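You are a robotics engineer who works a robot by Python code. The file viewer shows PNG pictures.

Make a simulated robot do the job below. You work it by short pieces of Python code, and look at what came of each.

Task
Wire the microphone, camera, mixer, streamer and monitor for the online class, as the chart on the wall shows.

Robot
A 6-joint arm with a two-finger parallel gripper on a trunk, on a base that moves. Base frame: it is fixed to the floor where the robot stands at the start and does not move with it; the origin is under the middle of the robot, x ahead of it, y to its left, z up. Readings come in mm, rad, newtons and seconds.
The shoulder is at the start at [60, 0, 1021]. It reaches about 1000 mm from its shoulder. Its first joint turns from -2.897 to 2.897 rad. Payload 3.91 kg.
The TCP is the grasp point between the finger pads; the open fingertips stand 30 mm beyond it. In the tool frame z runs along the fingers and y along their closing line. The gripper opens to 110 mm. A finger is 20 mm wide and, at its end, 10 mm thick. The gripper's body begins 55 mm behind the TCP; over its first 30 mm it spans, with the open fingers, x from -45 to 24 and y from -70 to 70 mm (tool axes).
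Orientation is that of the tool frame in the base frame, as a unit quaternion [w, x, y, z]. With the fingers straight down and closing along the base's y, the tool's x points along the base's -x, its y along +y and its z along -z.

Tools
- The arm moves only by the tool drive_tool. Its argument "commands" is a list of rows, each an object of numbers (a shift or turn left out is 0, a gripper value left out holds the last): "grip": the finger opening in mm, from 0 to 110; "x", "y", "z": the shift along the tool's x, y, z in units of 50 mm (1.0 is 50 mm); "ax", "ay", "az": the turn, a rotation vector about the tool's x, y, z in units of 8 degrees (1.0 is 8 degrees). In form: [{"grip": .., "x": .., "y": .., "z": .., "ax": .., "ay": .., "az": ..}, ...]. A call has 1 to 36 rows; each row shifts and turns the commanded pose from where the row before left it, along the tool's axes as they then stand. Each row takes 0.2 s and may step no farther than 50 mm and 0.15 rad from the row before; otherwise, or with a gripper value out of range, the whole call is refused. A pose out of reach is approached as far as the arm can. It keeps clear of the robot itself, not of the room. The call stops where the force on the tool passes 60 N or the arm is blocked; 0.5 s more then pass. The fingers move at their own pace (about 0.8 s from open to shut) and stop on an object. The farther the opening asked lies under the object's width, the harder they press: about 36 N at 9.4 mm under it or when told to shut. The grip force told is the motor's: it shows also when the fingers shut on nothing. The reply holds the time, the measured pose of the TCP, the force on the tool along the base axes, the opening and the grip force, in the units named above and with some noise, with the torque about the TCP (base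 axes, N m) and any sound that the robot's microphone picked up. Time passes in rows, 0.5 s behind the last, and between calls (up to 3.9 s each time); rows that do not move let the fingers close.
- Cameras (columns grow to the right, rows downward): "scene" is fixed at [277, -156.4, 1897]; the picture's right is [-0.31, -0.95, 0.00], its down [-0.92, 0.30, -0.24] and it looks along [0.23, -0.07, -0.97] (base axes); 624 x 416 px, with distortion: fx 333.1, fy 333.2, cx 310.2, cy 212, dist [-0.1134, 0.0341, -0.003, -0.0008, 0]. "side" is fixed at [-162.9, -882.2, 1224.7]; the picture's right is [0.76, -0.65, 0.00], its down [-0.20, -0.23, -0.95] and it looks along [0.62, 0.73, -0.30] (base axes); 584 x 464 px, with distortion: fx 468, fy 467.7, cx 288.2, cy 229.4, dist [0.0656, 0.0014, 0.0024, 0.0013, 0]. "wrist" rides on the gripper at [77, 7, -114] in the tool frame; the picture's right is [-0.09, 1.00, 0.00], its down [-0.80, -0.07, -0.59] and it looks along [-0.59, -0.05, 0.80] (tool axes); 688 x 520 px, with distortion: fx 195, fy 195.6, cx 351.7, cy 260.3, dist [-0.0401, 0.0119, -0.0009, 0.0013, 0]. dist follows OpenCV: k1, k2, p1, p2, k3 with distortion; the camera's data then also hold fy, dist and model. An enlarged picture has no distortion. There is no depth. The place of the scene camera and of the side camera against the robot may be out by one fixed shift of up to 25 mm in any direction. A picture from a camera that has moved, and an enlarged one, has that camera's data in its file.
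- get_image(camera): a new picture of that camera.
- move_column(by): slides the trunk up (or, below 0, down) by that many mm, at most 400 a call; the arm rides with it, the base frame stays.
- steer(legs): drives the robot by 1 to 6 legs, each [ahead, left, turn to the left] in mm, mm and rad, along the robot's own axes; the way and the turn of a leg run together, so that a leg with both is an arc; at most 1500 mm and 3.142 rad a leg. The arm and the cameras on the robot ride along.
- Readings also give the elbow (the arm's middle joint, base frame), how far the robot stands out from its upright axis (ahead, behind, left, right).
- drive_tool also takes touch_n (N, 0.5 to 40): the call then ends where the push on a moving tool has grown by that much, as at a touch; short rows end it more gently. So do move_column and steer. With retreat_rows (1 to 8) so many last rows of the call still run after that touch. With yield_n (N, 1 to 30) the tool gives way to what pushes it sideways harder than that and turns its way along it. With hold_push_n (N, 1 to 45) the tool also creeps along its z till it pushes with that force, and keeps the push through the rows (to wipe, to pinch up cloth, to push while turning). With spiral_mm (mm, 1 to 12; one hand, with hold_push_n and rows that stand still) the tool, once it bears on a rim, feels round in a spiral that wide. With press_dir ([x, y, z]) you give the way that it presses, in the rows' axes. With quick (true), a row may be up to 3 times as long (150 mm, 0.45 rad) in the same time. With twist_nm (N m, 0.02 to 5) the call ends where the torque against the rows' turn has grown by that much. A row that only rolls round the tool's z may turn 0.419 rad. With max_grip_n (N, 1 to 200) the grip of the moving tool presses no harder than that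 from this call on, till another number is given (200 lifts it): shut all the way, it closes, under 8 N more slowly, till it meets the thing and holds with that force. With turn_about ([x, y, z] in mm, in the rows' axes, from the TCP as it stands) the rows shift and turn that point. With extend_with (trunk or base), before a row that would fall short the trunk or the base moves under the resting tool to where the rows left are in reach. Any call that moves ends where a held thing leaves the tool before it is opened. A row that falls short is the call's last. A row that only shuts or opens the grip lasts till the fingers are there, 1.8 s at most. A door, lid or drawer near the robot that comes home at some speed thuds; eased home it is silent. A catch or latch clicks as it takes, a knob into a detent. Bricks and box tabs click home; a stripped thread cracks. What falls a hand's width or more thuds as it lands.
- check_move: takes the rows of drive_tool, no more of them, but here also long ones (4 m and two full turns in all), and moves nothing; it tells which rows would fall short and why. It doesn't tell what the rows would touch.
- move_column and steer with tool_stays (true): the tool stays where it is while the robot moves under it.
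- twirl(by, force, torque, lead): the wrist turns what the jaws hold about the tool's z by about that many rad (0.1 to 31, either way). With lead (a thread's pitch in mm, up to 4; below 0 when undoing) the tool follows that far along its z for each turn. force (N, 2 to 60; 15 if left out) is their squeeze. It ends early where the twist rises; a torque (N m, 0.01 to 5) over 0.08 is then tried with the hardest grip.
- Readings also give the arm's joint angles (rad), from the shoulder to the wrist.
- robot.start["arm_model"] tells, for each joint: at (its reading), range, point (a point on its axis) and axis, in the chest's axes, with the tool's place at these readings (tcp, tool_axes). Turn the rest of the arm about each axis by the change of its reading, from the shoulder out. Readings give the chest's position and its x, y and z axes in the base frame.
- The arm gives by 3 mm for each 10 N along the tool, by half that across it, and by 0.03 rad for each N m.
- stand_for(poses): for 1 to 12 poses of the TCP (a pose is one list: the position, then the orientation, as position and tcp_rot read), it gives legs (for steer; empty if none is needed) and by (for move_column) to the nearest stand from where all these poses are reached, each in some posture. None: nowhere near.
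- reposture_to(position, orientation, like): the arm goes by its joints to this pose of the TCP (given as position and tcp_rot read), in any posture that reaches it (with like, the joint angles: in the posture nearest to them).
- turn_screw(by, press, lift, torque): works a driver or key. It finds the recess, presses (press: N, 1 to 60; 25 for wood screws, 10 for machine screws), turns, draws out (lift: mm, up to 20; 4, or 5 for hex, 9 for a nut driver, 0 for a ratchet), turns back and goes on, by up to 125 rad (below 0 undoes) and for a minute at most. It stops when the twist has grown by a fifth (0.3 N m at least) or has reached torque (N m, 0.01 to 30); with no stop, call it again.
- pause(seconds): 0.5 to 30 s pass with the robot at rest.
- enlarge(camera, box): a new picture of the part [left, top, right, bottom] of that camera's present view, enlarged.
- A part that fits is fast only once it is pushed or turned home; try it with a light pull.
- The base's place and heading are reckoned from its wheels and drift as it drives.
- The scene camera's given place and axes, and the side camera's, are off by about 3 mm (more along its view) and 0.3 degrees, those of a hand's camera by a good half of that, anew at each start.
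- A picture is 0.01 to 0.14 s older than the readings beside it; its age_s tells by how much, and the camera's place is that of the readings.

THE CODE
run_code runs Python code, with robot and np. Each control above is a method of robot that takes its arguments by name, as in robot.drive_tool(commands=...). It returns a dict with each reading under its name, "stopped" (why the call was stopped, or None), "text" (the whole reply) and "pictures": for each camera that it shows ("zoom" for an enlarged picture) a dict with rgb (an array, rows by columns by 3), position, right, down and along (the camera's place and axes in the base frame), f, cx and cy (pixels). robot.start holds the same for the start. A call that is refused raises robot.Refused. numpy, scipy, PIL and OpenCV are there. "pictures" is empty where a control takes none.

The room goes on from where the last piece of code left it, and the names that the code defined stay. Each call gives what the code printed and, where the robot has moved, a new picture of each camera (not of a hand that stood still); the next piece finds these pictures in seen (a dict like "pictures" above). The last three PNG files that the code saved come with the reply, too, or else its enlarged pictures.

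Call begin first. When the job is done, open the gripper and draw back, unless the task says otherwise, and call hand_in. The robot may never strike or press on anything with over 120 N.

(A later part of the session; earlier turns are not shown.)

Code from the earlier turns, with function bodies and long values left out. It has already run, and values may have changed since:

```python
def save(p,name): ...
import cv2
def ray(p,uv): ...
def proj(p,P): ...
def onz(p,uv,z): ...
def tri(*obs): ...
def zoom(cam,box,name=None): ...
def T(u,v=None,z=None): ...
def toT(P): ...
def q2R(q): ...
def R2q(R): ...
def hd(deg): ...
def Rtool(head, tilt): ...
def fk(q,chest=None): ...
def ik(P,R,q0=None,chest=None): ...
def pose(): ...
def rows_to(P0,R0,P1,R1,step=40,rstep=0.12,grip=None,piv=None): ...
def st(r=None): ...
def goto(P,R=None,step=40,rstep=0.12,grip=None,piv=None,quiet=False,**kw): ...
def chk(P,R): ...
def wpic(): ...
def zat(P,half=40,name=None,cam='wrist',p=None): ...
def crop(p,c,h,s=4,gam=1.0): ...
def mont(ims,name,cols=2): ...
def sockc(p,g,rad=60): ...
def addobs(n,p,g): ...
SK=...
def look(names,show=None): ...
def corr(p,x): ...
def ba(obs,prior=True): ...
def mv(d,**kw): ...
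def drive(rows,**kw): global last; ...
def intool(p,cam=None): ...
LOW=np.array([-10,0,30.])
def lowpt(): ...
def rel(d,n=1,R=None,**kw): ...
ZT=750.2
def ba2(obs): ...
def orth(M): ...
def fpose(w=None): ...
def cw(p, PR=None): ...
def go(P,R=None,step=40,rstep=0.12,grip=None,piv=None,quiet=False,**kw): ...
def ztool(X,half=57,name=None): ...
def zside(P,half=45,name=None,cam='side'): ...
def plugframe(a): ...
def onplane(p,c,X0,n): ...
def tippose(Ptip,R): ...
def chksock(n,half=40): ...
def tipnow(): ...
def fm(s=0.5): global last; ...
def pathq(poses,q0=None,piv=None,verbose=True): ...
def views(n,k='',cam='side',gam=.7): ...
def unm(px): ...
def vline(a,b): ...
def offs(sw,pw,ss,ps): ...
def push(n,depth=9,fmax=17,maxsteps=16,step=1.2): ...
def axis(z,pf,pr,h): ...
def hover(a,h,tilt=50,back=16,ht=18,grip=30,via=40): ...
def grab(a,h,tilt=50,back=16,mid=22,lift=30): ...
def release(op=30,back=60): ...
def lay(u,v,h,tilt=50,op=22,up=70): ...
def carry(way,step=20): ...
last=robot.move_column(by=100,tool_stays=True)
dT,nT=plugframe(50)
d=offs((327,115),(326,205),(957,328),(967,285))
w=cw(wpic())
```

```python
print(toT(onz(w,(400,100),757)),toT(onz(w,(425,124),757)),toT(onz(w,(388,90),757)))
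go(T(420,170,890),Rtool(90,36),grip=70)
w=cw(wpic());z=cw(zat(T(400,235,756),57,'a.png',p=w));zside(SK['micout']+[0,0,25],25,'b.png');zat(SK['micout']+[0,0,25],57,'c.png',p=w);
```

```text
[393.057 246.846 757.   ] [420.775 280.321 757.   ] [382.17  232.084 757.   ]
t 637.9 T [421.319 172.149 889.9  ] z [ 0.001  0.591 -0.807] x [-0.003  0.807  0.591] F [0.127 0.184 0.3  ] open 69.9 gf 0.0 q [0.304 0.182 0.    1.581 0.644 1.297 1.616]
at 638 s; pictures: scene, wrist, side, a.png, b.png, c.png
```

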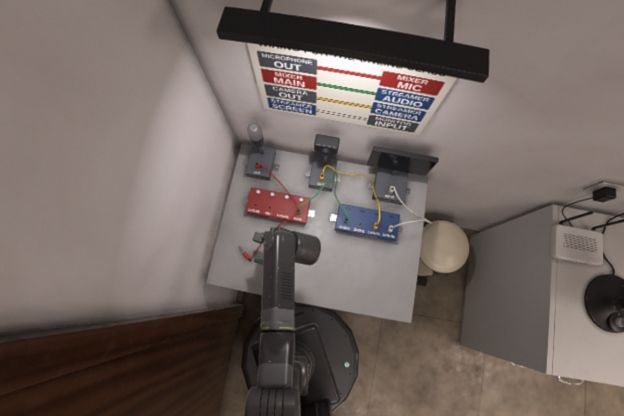

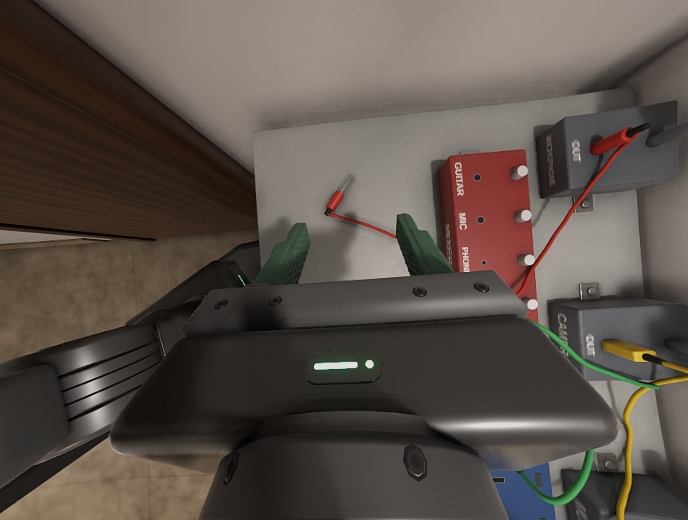

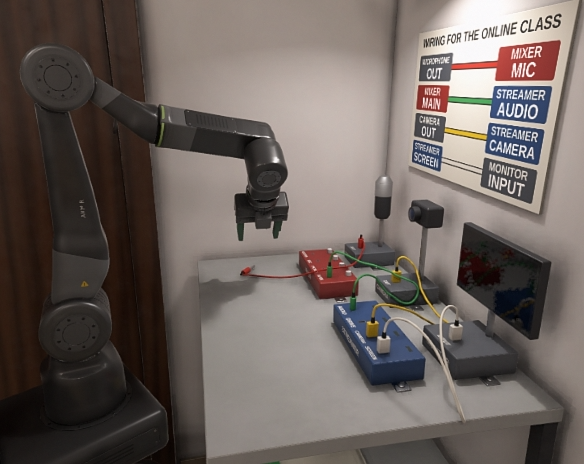

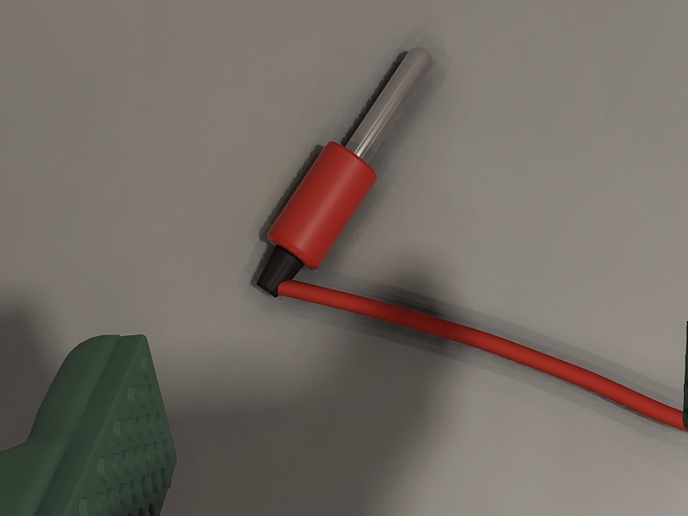

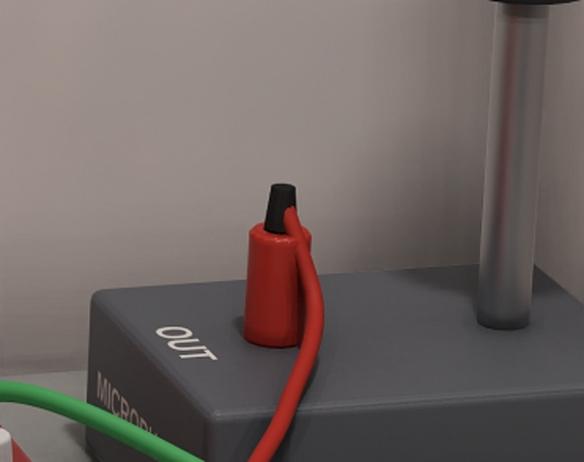

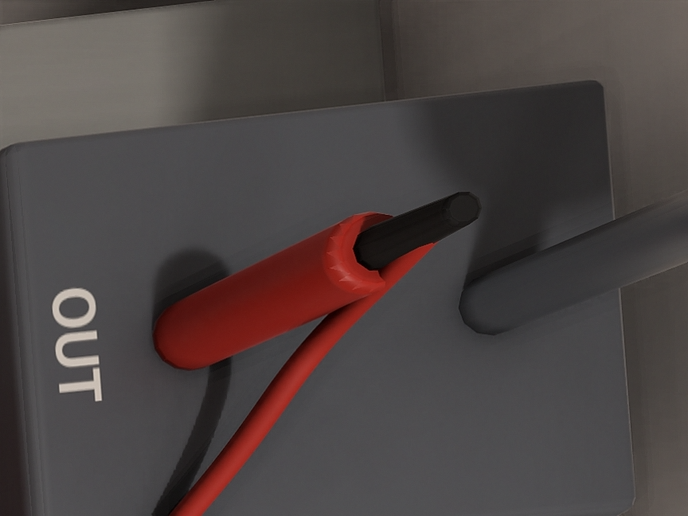

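```python
a,b,h=axis(z,(354,157),(294,251),ZT+7);_,_,h=axis(z,(423,48),(294,251),ZT+7)
for tl in (50,45):
    Rg=Rtool(h,tl);L=T(a[0],a[1],ZT+24)-17*hd(h);print(tl)
    pathq([(L-Rg@LOW+[0,0,40],Rg),(L-Rg@LOW-[0,0,24],Rg)])
    P0,R0=pose();print(robot.check_move(commands=rows_to(P0,R0,L-Rg@LOW+[0,0,40],Rg)+rows_to(L-Rg@LOW+[0,0,40],Rg,L-Rg@LOW-[0,0,24],Rg))['text'])
print(last['trunk travel left (down, up)'])
```

```text
front [404.544 258.501 757.2  ] rear [388.987 238.198 757.2  ] head 52.5391443849245 len 25.578405915572553
front [422.333 281.902 757.2  ] rear [388.987 238.198 757.2  ] head 52.6561701396252 len 54.973473898762876
50
q [0.01 0.02 0.   1.98 0.82 0.45 2.09] min|q6| 0.45 max|q6| 1.25 max|q5| 0.82 max|q7| 2.09 maxq4 1.98 e 0.0 elbow [  15.   10. 1211.] wrist [289. 107. 973.]
q [0.11 0.17 0.   2.03 1.26 0.42 1.56] min|q6| 0.41 max|q6| 0.44 max|q5| 1.26 max|q7| 2.06 maxq4 2.03 e 0.0 elbow [  74.   40. 1212.] wrist [289. 107. 909.]
every row is in reach
45
q [-0.05  0.02  0.    1.96  0.59  0.47  2.35] min|q6| 0.47 max|q6| 1.25 max|q5| 0.70 max|q7| 2.35 maxq4 1.96 e 0.0 elbow [  18.    9. 1211.] wrist [298. 118. 987.]
q [0.01 0.16 0.   2.01 0.94 0.37 1.93] min|q6| 0.37 max|q6| 0.47 max|q5| 0.94 max|q7| 2.33 maxq4 2.01 e 0.0 elbow [  70.   40. 1212.] wrist [298. 118. 923.]
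every row is in reach
[-195.0, 345.0]
at 638 s; pictures: scene, wrist, side
```

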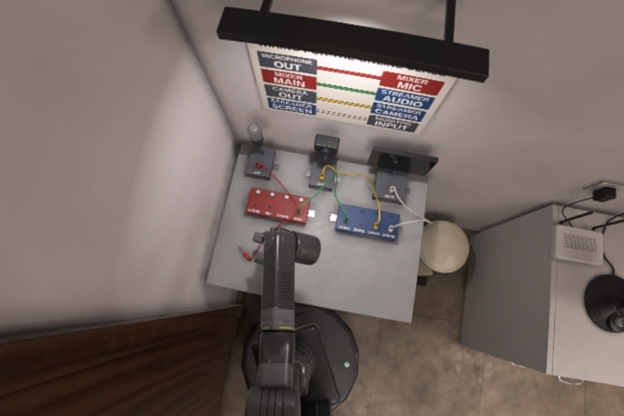

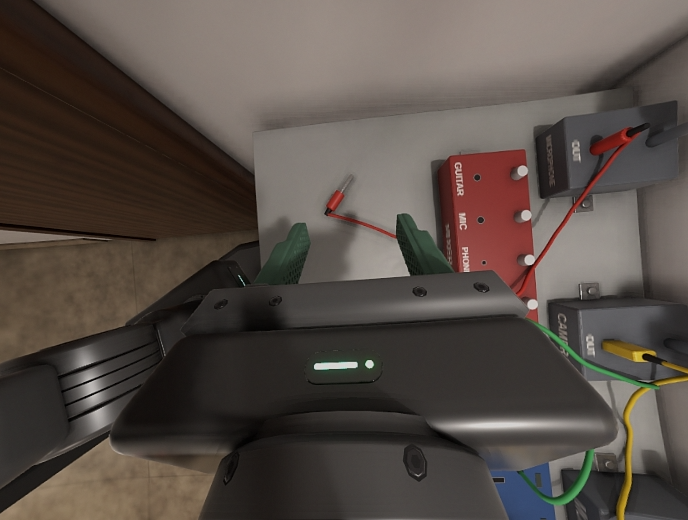

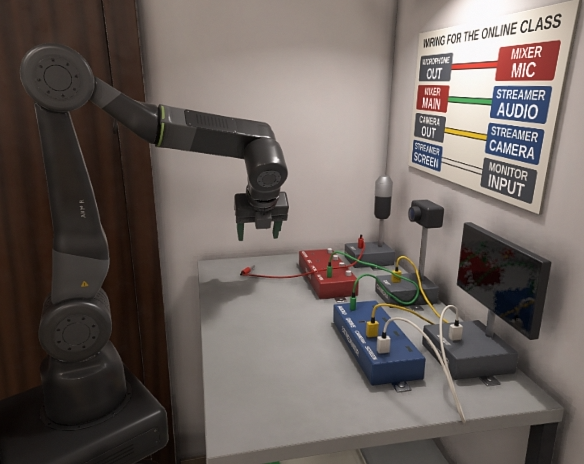

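```python
z=hover(a,h,back=17,ht=24,grip=24)
```

```text
t 640.4 T [386.121 231.646 802.   ] z [ 0.464  0.61  -0.642] x [0.392 0.508 0.767] F [ 0.408 -0.117  0.2  ] open 23.8 gf 0.2 q [0.065 0.11  0.    2.011 1.073 0.415 1.787]
at 640 s; pictures: scene, wrist, side, a.png
```

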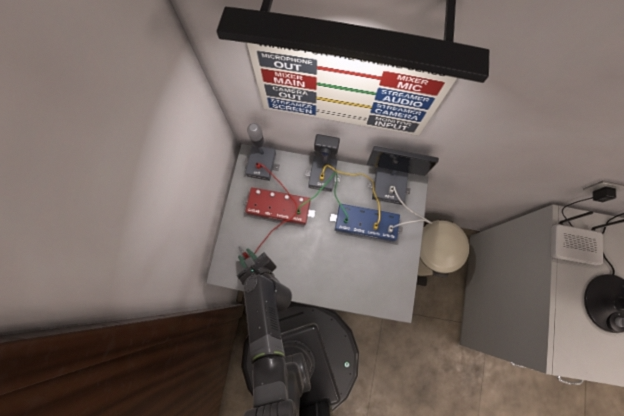

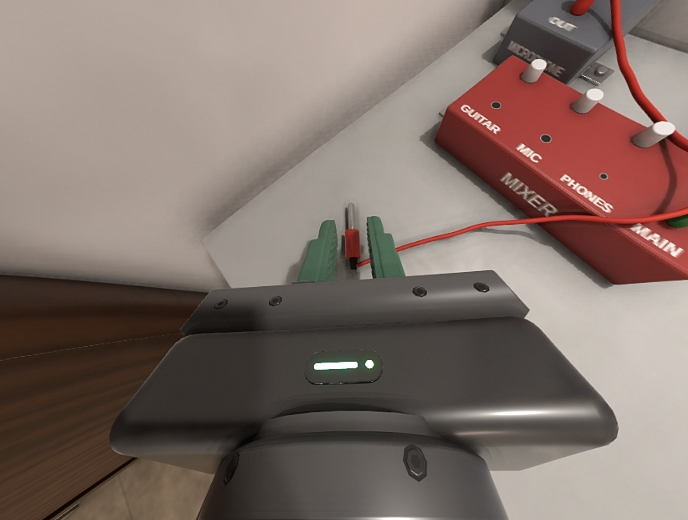

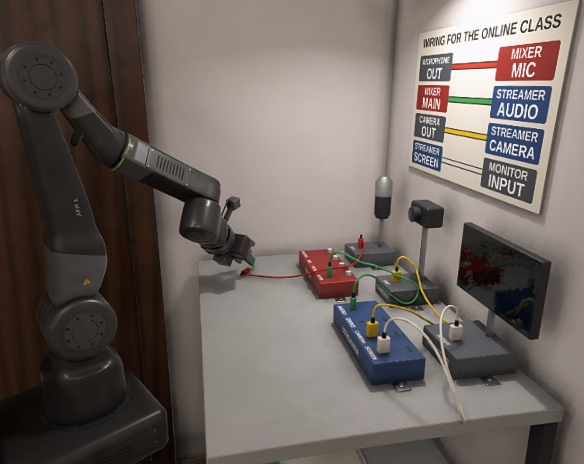

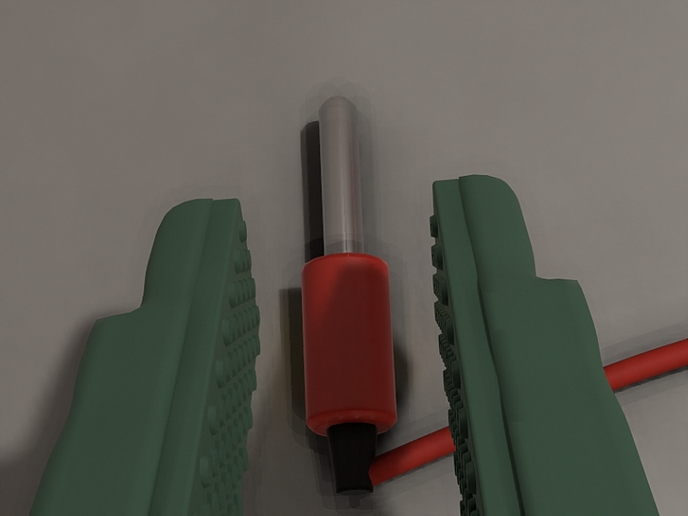

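```python
a,b,h=axis(z,(345,265),(351.5,421),ZT+7);_,_,h=axis(z,(337,96),(351.5,421),ZT+7)
ok=grab(a,h,tilt=50,back=16,mid=17);print(ok)
zb=ztool((8,0,38),57,'a.png')
```

```text
front [403.497 258.301 757.2  ] rear [387.482 238.447 757.2  ] head 51.110161497595534 len 25.507562562402317
front [421.997 281.488 757.2  ] rear [387.482 238.447 757.2  ] head 51.27362495310663 len 55.170036299329325
  | stopped in row 9: the force on the tool changed by as much as was asked; the commanded pose now lies on the row's line, as far along as the tool got
touch 749.6404988809267
  | mean force: [-0.01, -0.07, 0.21]
  | mean force: [0.02, 0.08, -0.17]
t 646.0 T [384.745 233.514 777.6  ] z [ 0.478  0.595 -0.646] x [0.403 0.505 0.763] F [0.428 0.465 0.6  ] open 12.5 gf 35.6 q [0.084 0.166 0.    2.033 1.234 0.377 1.611]  
t 647.0 T [383.122 232.73  808.4  ] z [ 0.478  0.595 -0.646] x [0.403 0.505 0.763] F [ 0.128  1.214 -0.5  ] open 12.5 gf 35.7 q [0.026 0.086 0.    2.016 0.993 0.377 1.904]  
True
at 647 s; pictures: scene, wrist, side, b.png, a.png
```

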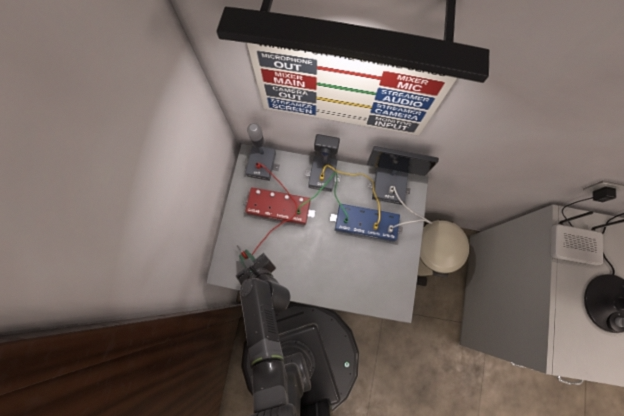

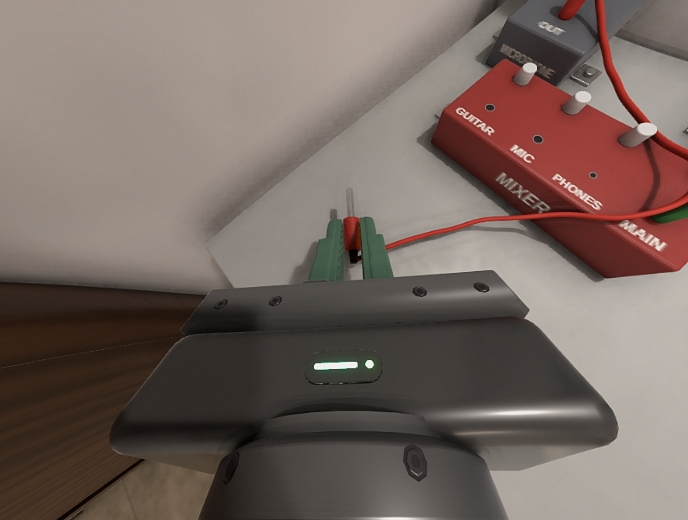

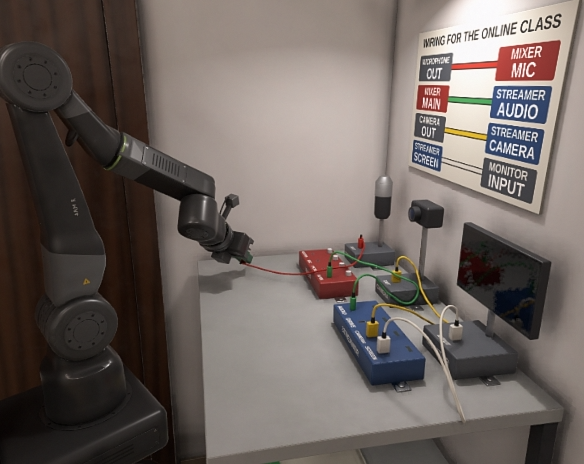

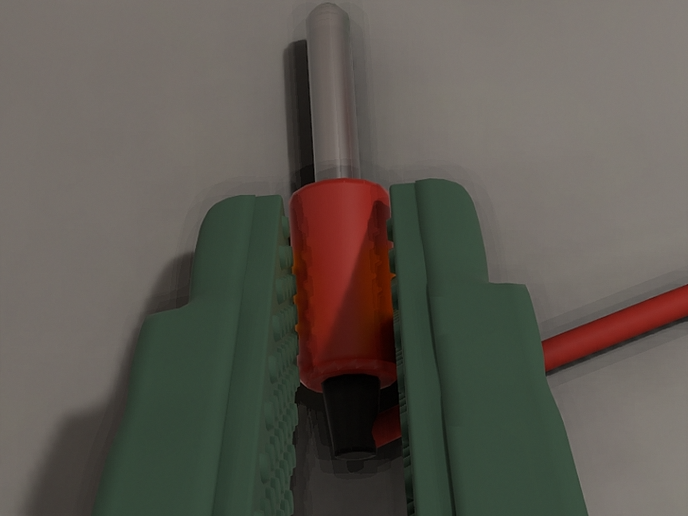

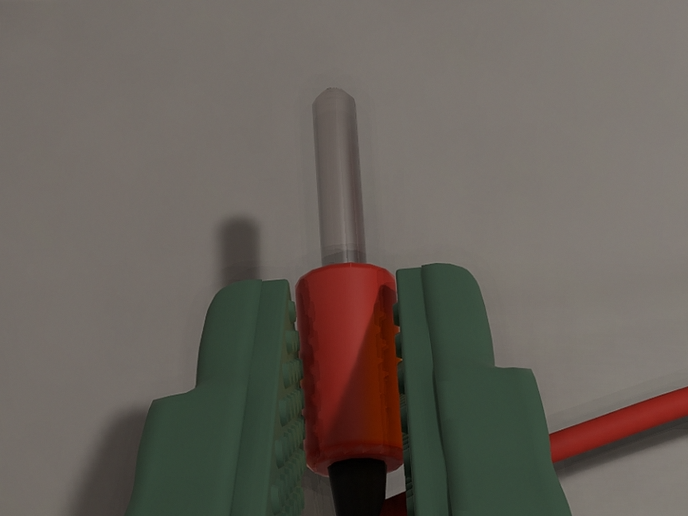

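```python
TIP=onplane(intool(zb),(332.5,88),LOW+6.4*nT,nT);print(TIP,(TIP-LOW)@dT)
R=Rtool(180,-40)
way=[((450,260,860),Rtool(65,40)),((470,205,910),Rtool(130,0)),((560,205,960),R),((615,205,900),R),((595,200,845),R),(toT(SK['mic'])+[0,0,22],R)]
pathq([(tippose(T(p),R),R) for p,R in way]+[(tippose(SK['mic']-[0,0,30],R),R)],piv=TIP)
carry(way)
zoom('side',[240,180,450,350],'b.png');
```

```text
[24.624  0.125 61.307] 46.23816760328486
q [0.16 0.09 0.   1.71 0.62 0.92 2.08] min|q6| 0.41 max|q6| 0.92 max|q5| 0.93 max|q7| 2.08 maxq4 2.00 e 0.0 elbow [  39.   26. 1213.] wrist [ 370.   88. 1048.]
q [0.02 0.33 0.   1.17 0.   1.64 1.36] min|q6| 0.98 max|q6| 1.64 max|q5| 0.58 max|q7| 2.03 maxq4 1.66 e 0.0 elbow [ 135.   74. 1202.] wrist [ 486.  186. 1176.]
q [-0.1   0.19  0.    1.41 -0.45  0.99  0.75] min|q6| 0.99 max|q6| 1.61 max|q5| 0.45 max|q7| 1.32 maxq4 1.41 e 0.0 elbow [  79.   49. 1212.] wrist [ 408.  205. 1180.]
q [-0.03  0.33  0.    1.42 -0.46  0.83  0.75] min|q6| 0.83 max|q6| 0.98 max|q5| 0.46 max|q7| 0.75 maxq4 1.42 e 0.0 elbow [ 131.   77. 1203.] wrist [ 463.  205. 1120.]
q [-0.03  0.33  0.    1.6  -0.56  0.67  0.88] min|q6| 0.67 max|q6| 0.82 max|q5| 0.56 max|q7| 0.88 maxq4 1.60 e 0.0 elbow [ 129.   77. 1203.] wrist [ 443.  200. 1065.]
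q [-0.06  0.3   0.    1.74 -0.67  0.59  1.03] min|q6| 0.59 max|q6| 0.67 max|q5| 0.67 max|q7| 1.03 maxq4 1.74 e 0.0 elbow [ 120.   74. 1205.] wrist [ 415.  199. 1033.]
q [-0.04  0.38  0.    1.84 -0.87  0.45  1.25] min|q6| 0.45 max|q6| 0.58 max|q5| 0.87 max|q7| 1.25 maxq4 1.84 e 0.0 elbow [ 147.   88. 1198.] wrist [415. 199. 981.]
t 648.7 T [427.616 205.802 891.9  ] z [ 0.27   0.583 -0.766] x [0.322 0.695 0.643] F [ 0.184 -0.127  0.5  ] open 12.5 gf 35.7 q [0.161 0.087 0.    1.702 0.607 0.92  2.082]  
t 651.4 T [486.6   188.833 970.3  ] z [-0.001  0.006 -1.   ] x [-0.642  0.767  0.005] F [-0.99   0.138 -0.6  ] open 12.5 gf 36.1 q [0.014 0.335 0.    1.169 0.003 1.635 1.367]  
t 653.8 T [ 540.281  203.557 1023.1  ] z [ 0.642  0.003 -0.767] x [-0.767 -0.005 -0.642] F [ 0.29  -0.525  0.3  ] open 12.5 gf 36.0 q [-0.098  0.19   0.     1.408 -0.45   0.986  0.74 ]  
t 655.4 T [597.19  204.182 963.4  ] z [ 0.648 -0.002 -0.762] x [-0.762  0.002 -0.648] F [-0.058  0.311  0.4  ] open 12.5 gf 35.8 q [-0.03   0.33   0.     1.419 -0.471  0.82   0.764]  
t 656.6 T [575.566 202.162 906.1  ] z [ 0.639  0.001 -0.769] x [-0.769 -0.004 -0.639] F [-0.097  0.175  0.6  ] open 12.5 gf 35.8 q [-0.038  0.328  0.     1.595 -0.555  0.675  0.881]  
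t 657.6 T [545.74  198.234 875.8  ] z [ 0.64   0.002 -0.769] x [-0.769  0.007 -0.64 ] F [-0.721 -0.97   0.5  ] open 12.5 gf 36.0 q [-0.058  0.3    0.     1.74  -0.658  0.59   1.03 ]
at 658 s; pictures: scene, wrist, side, b.png
```

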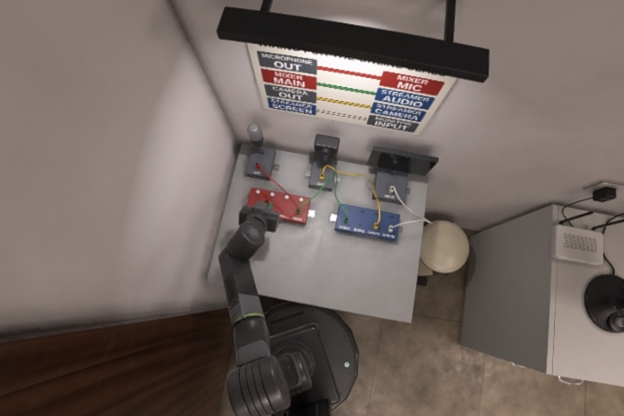

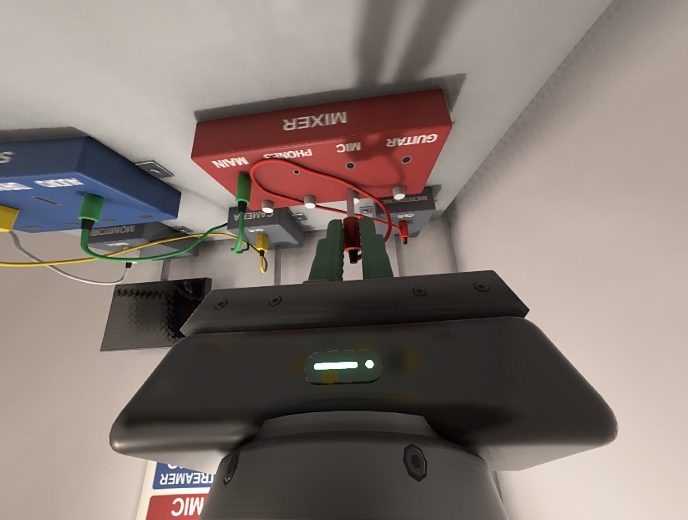

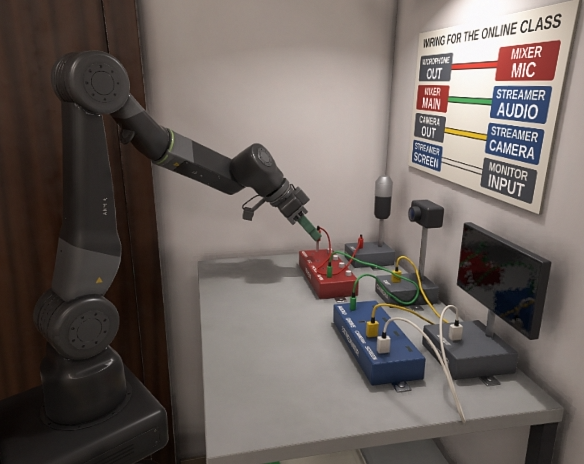

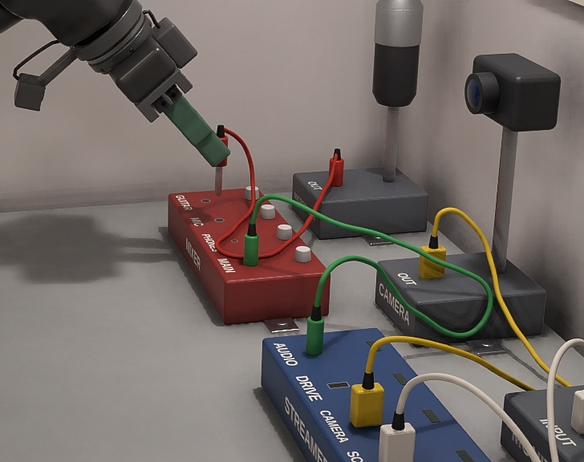

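```python
go(tippose(SK['mic']+T(0.8,1,4),R),R,step=6,touch_n=4)
print(tipnow());views('mic');
```

```text
t 658.8 T [550.802 199.206 857.   ] z [ 0.645  0.001 -0.764] x [-0.764  0.003 -0.645] F [-0.088 -0.048  0.4  ] open 12.5 gf 36.2 q [-0.052  0.332  0.     1.772 -0.733  0.534  1.108]  
[570.198 200.272 794.853]
at 659 s; pictures: scene, wrist, side, a.png
```

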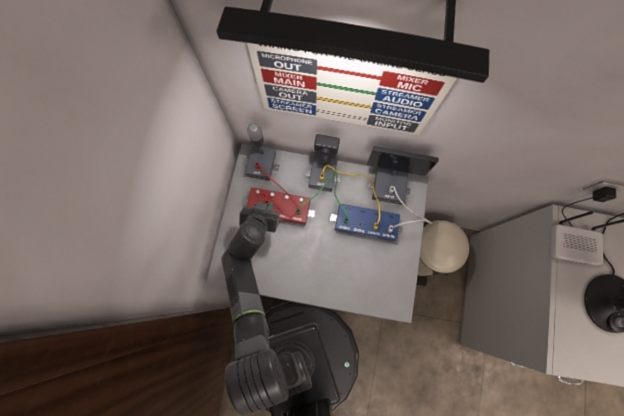

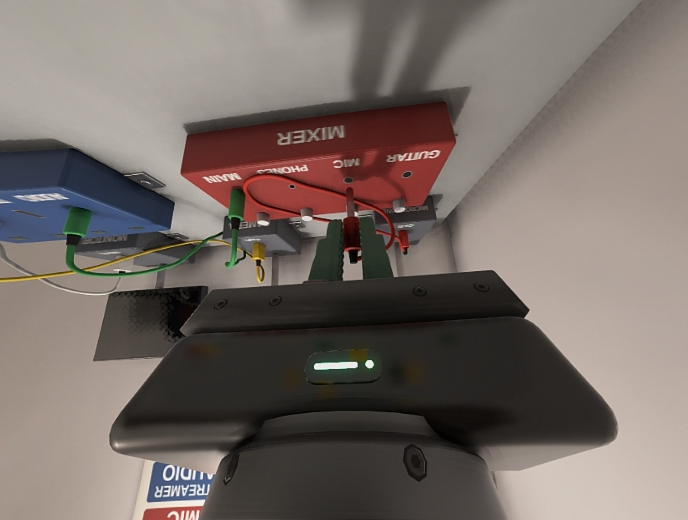

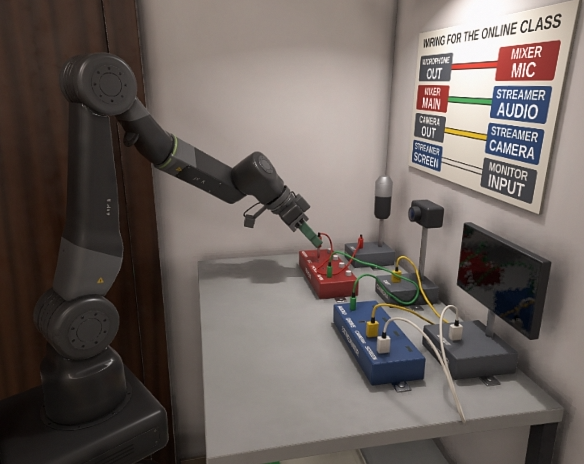

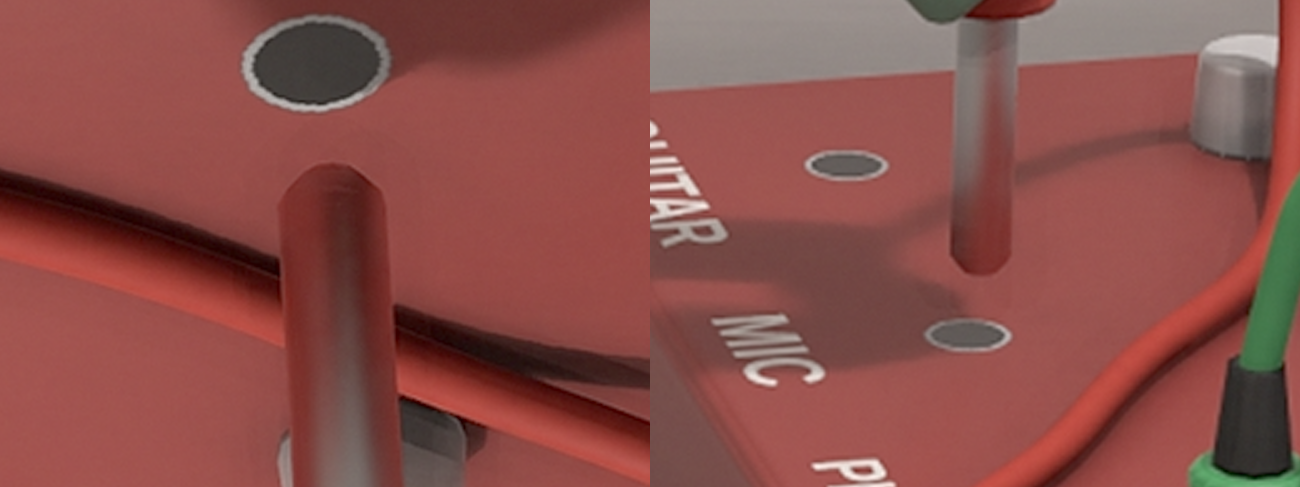

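```python
offs((332,205),(347,480),(980,258),(989,25))
d=offs((316,63),(332,205),(968,335),(980,258));rel(d+[0,0,-3])
print(tipnow());views('mic');
```

```text
move by [-0.354  0.31   0.   ]
move by [-1.171 -0.271  0.   ]
[568.057 200.253 792.473]
at 659 s; pictures: scene, wrist, side, a.png
```

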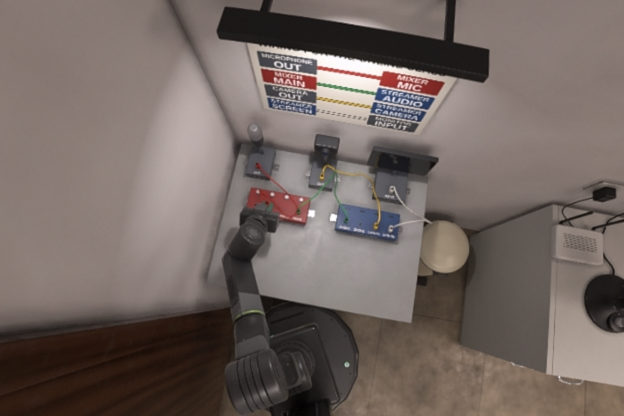

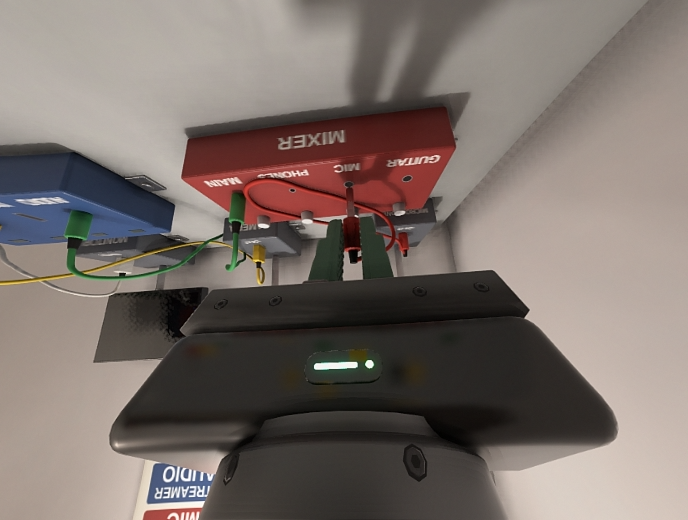

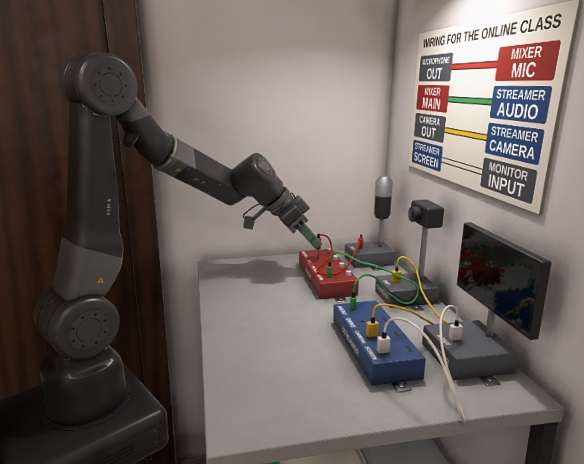

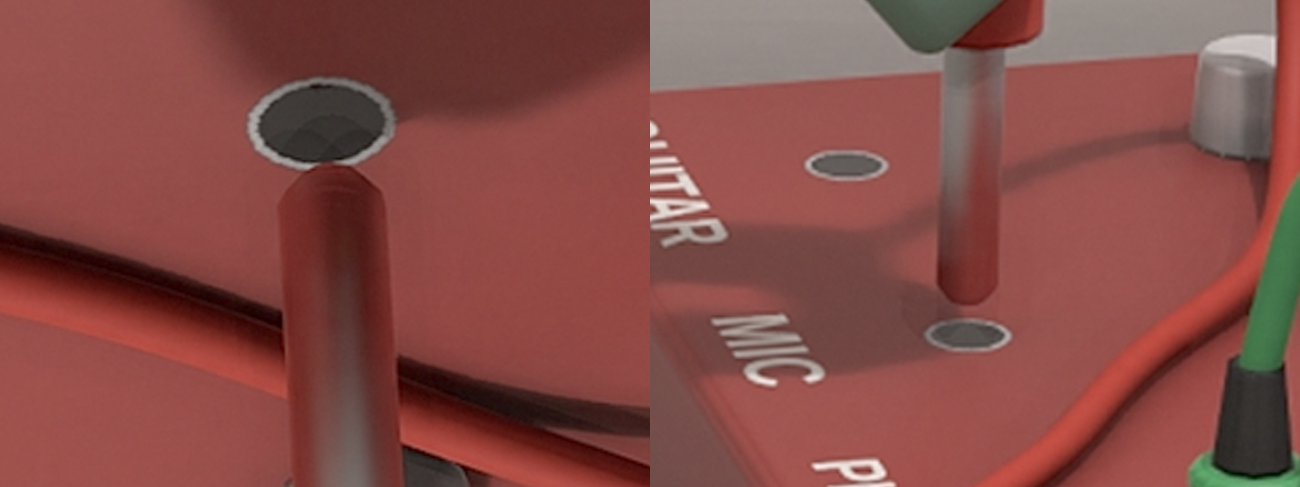

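```python
rel((0,0,-10),20,touch_n=4);print(tipnow(),fm())
if tipnow()[2]<788.5:
    sn=push('mic',maxsteps=13,step=2,fmax=14)
    sn|=push('mic',maxsteps=9,step=1.2,fmax=17);print(sn)
views('mic');
```

```text
[568.135 199.786 782.288] [ 0.855 -0.099 -0.6  ]
[568.775 200.436 780.303] [ 1.679 -0.557 -0.1  ] [ 0.015 -0.026 -0.01 ]
[568.408 200.379 779.404] [-1.313 -0.726  1.2  ] [-0.057  0.083 -0.02 ]
[568.567 200.316 777.354] [-0.322 -0.864  2.   ] [-0.053 -0.007  0.   ]
[568.734 200.419 776.659] [ 0.903 -0.186  2.8  ] [-0.    -0.103 -0.01 ]
[568.467 201.145 773.48 ] [-0.944 -0.979  2.7  ] [-0.034 -0.042  0.01 ]
[568.591 200.786 771.563] [-1.458 -0.464  3.   ] [-0.068  0.02  -0.05 ]
[568.904 199.982 770.323] [0.108 0.631 5.6  ] [ 0.017 -0.196  0.02 ]
[568.556 199.759 770.418] [ 0.298 -1.778  7.6  ] [-0.081 -0.102  0.04 ]
[568.464 200.275 768.575] [ 1.739  0.162 10.1  ] [ 0.02  -0.263 -0.01 ]
[568.263 200.261 765.784] [-0.793  1.847  7.9  ] [ 0.109 -0.134  0.04 ]
[568.65  200.213 763.759] [-1.018  0.808  8.2  ] [ 0.059 -0.127  0.05 ]
[569.065 200.2   761.646] [-1.746  1.091  8.2  ] [ 0.072 -0.109  0.   ]
  | heard: snap
[568.546 200.461 760.051] [-1.246 -1.26   8.8  ] [-0.044 -0.127 -0.02 ]
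[568.815 200.49  758.863] [-0.935 -1.203  7.6  ] [-0.061 -0.159 -0.05 ]
[568.769 200.047 759.325] [-1.558 -2.348 12.6  ] [-0.078 -0.169 -0.05 ]
[568.837 199.897 758.594] [-1.203  0.935 14.2  ] [ 0.017 -0.196  0.   ]
[568.746 199.841 758.232] [-3.407  1.201 16.6  ] [ 0.01  -0.143  0.02 ]
[568.775 199.926 759.237] [-0.562  0.603 17.6  ] [ 0.004 -0.215 -0.01 ]
True
at 685 s; pictures: scene, wrist, side, a.png
```

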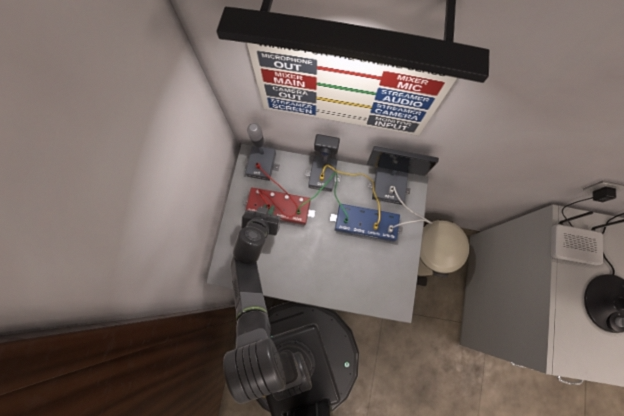

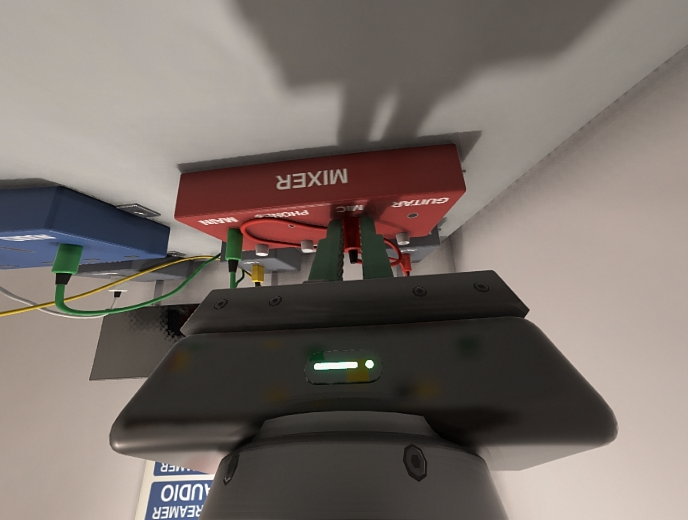

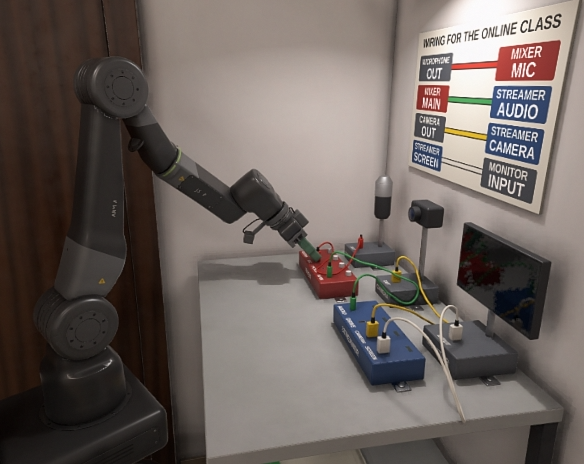

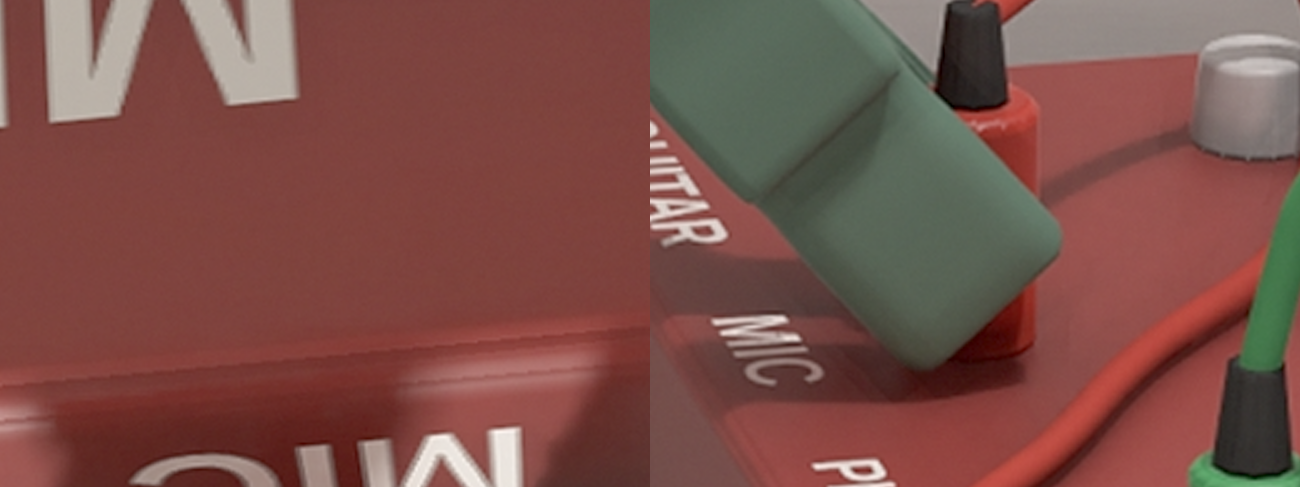

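```python
release(24,70)
rel((-10,0,60),2)
go(T(400,60,940),Rtool(180,-20),grip=110)
last=robot.pause(seconds=5)
ims=[]
for n in ['micout','mic','main','audio','camout','camera','screen','input']:
    p=zside(SK[n]+[0,0,15],22);ims.append(cv2.resize(np.asarray(p['rgb']).astype(np.uint8),(350,277),interpolation=cv2.INTER_AREA))
mont(ims,'a.png',4)
zoom('scene',[235,125,445,260],'b.png');zoom('side',[280,200,520,430],'c.png');
```

```text
[1.421 1.357 9.1  ]
[0.791 2.495 5.1  ]
[0.197 1.709 2.   ]
  | mean force: [0.35, 0.5, 1.11]
t 692.3 T [503.357 200.274 873.8  ] z [ 0.644  0.003 -0.765] x [-0.765 -0.005 -0.644] F [ 0.652  0.475 -0.8  ] open 23.5 gf 0.0 q [-0.119  0.222  0.     1.852 -0.73   0.597  1.136]  
t 694.7 T [401.001  61.372 939.3  ] z [ 0.35  -0.001 -0.937] x [-0.937 -0.    -0.35 ] F [-0.253 -0.369  0.7  ] open 109.6 gf 0.1 q [ 0.161 -0.082  0.     1.74  -0.129  1.148  0.377]
at 700 s; pictures: scene, wrist, side, a.png, b.png, c.png
```

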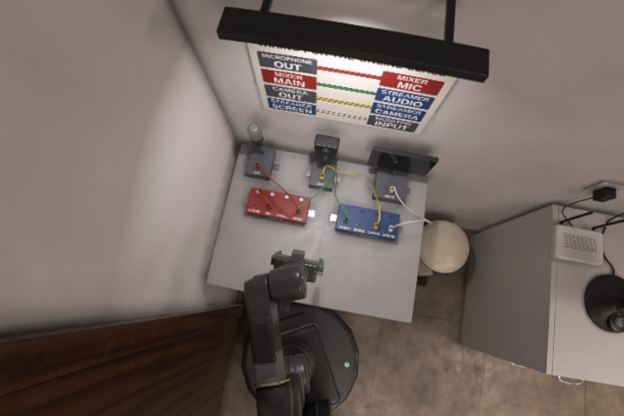

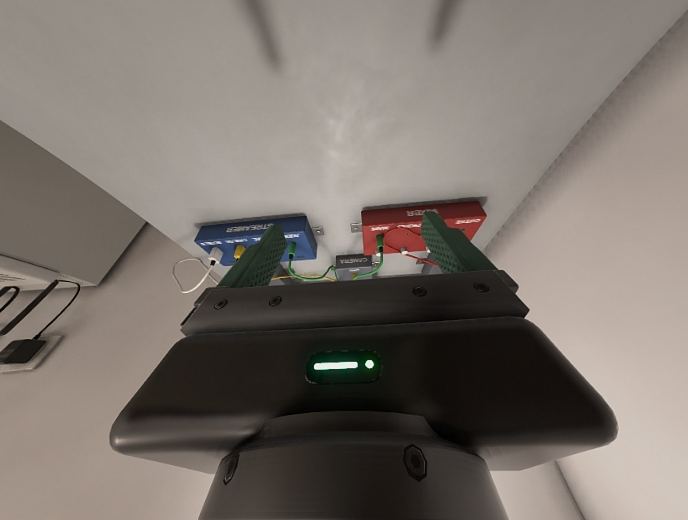

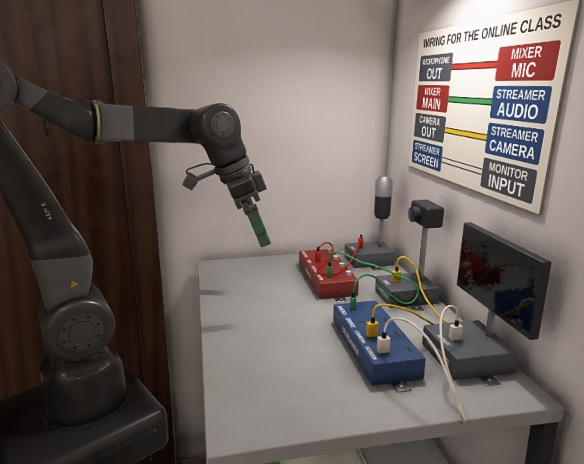

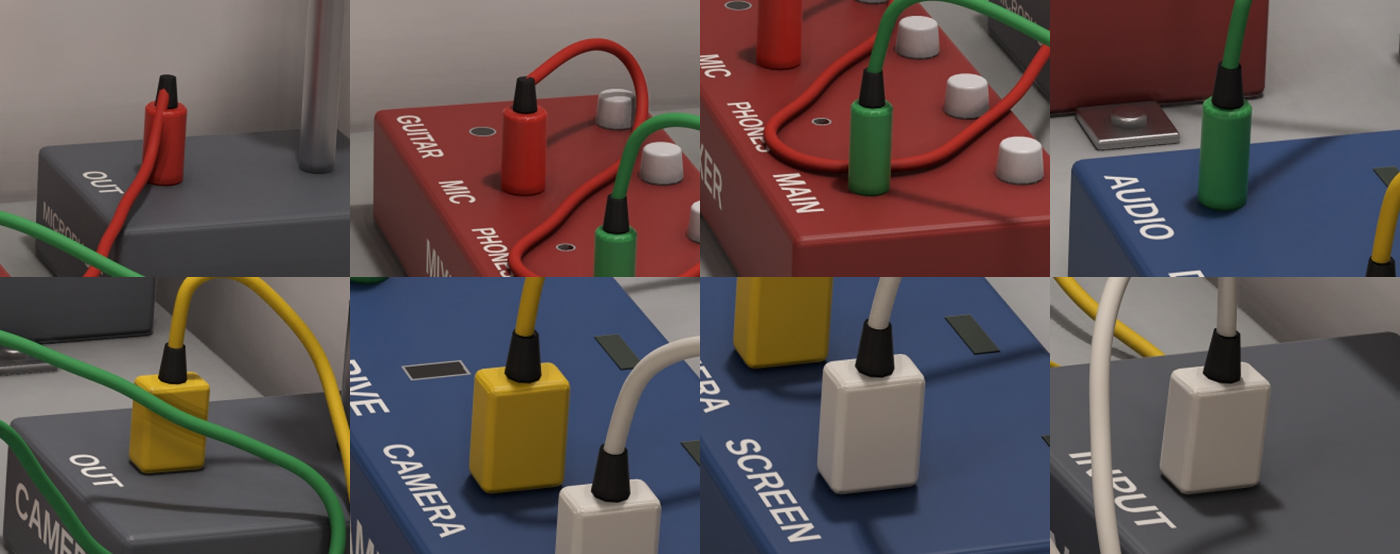

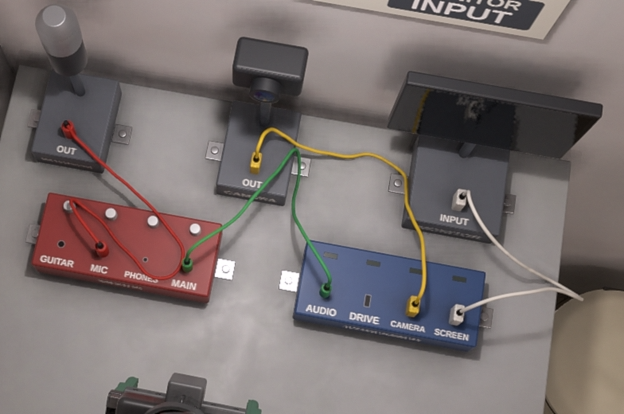

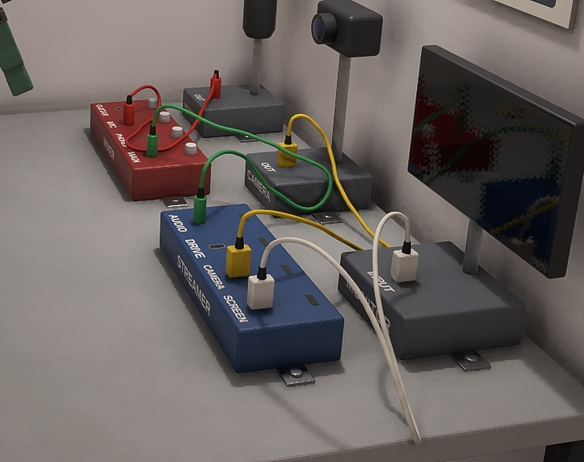

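Request:
hand_in()

```text
Handed in.
```

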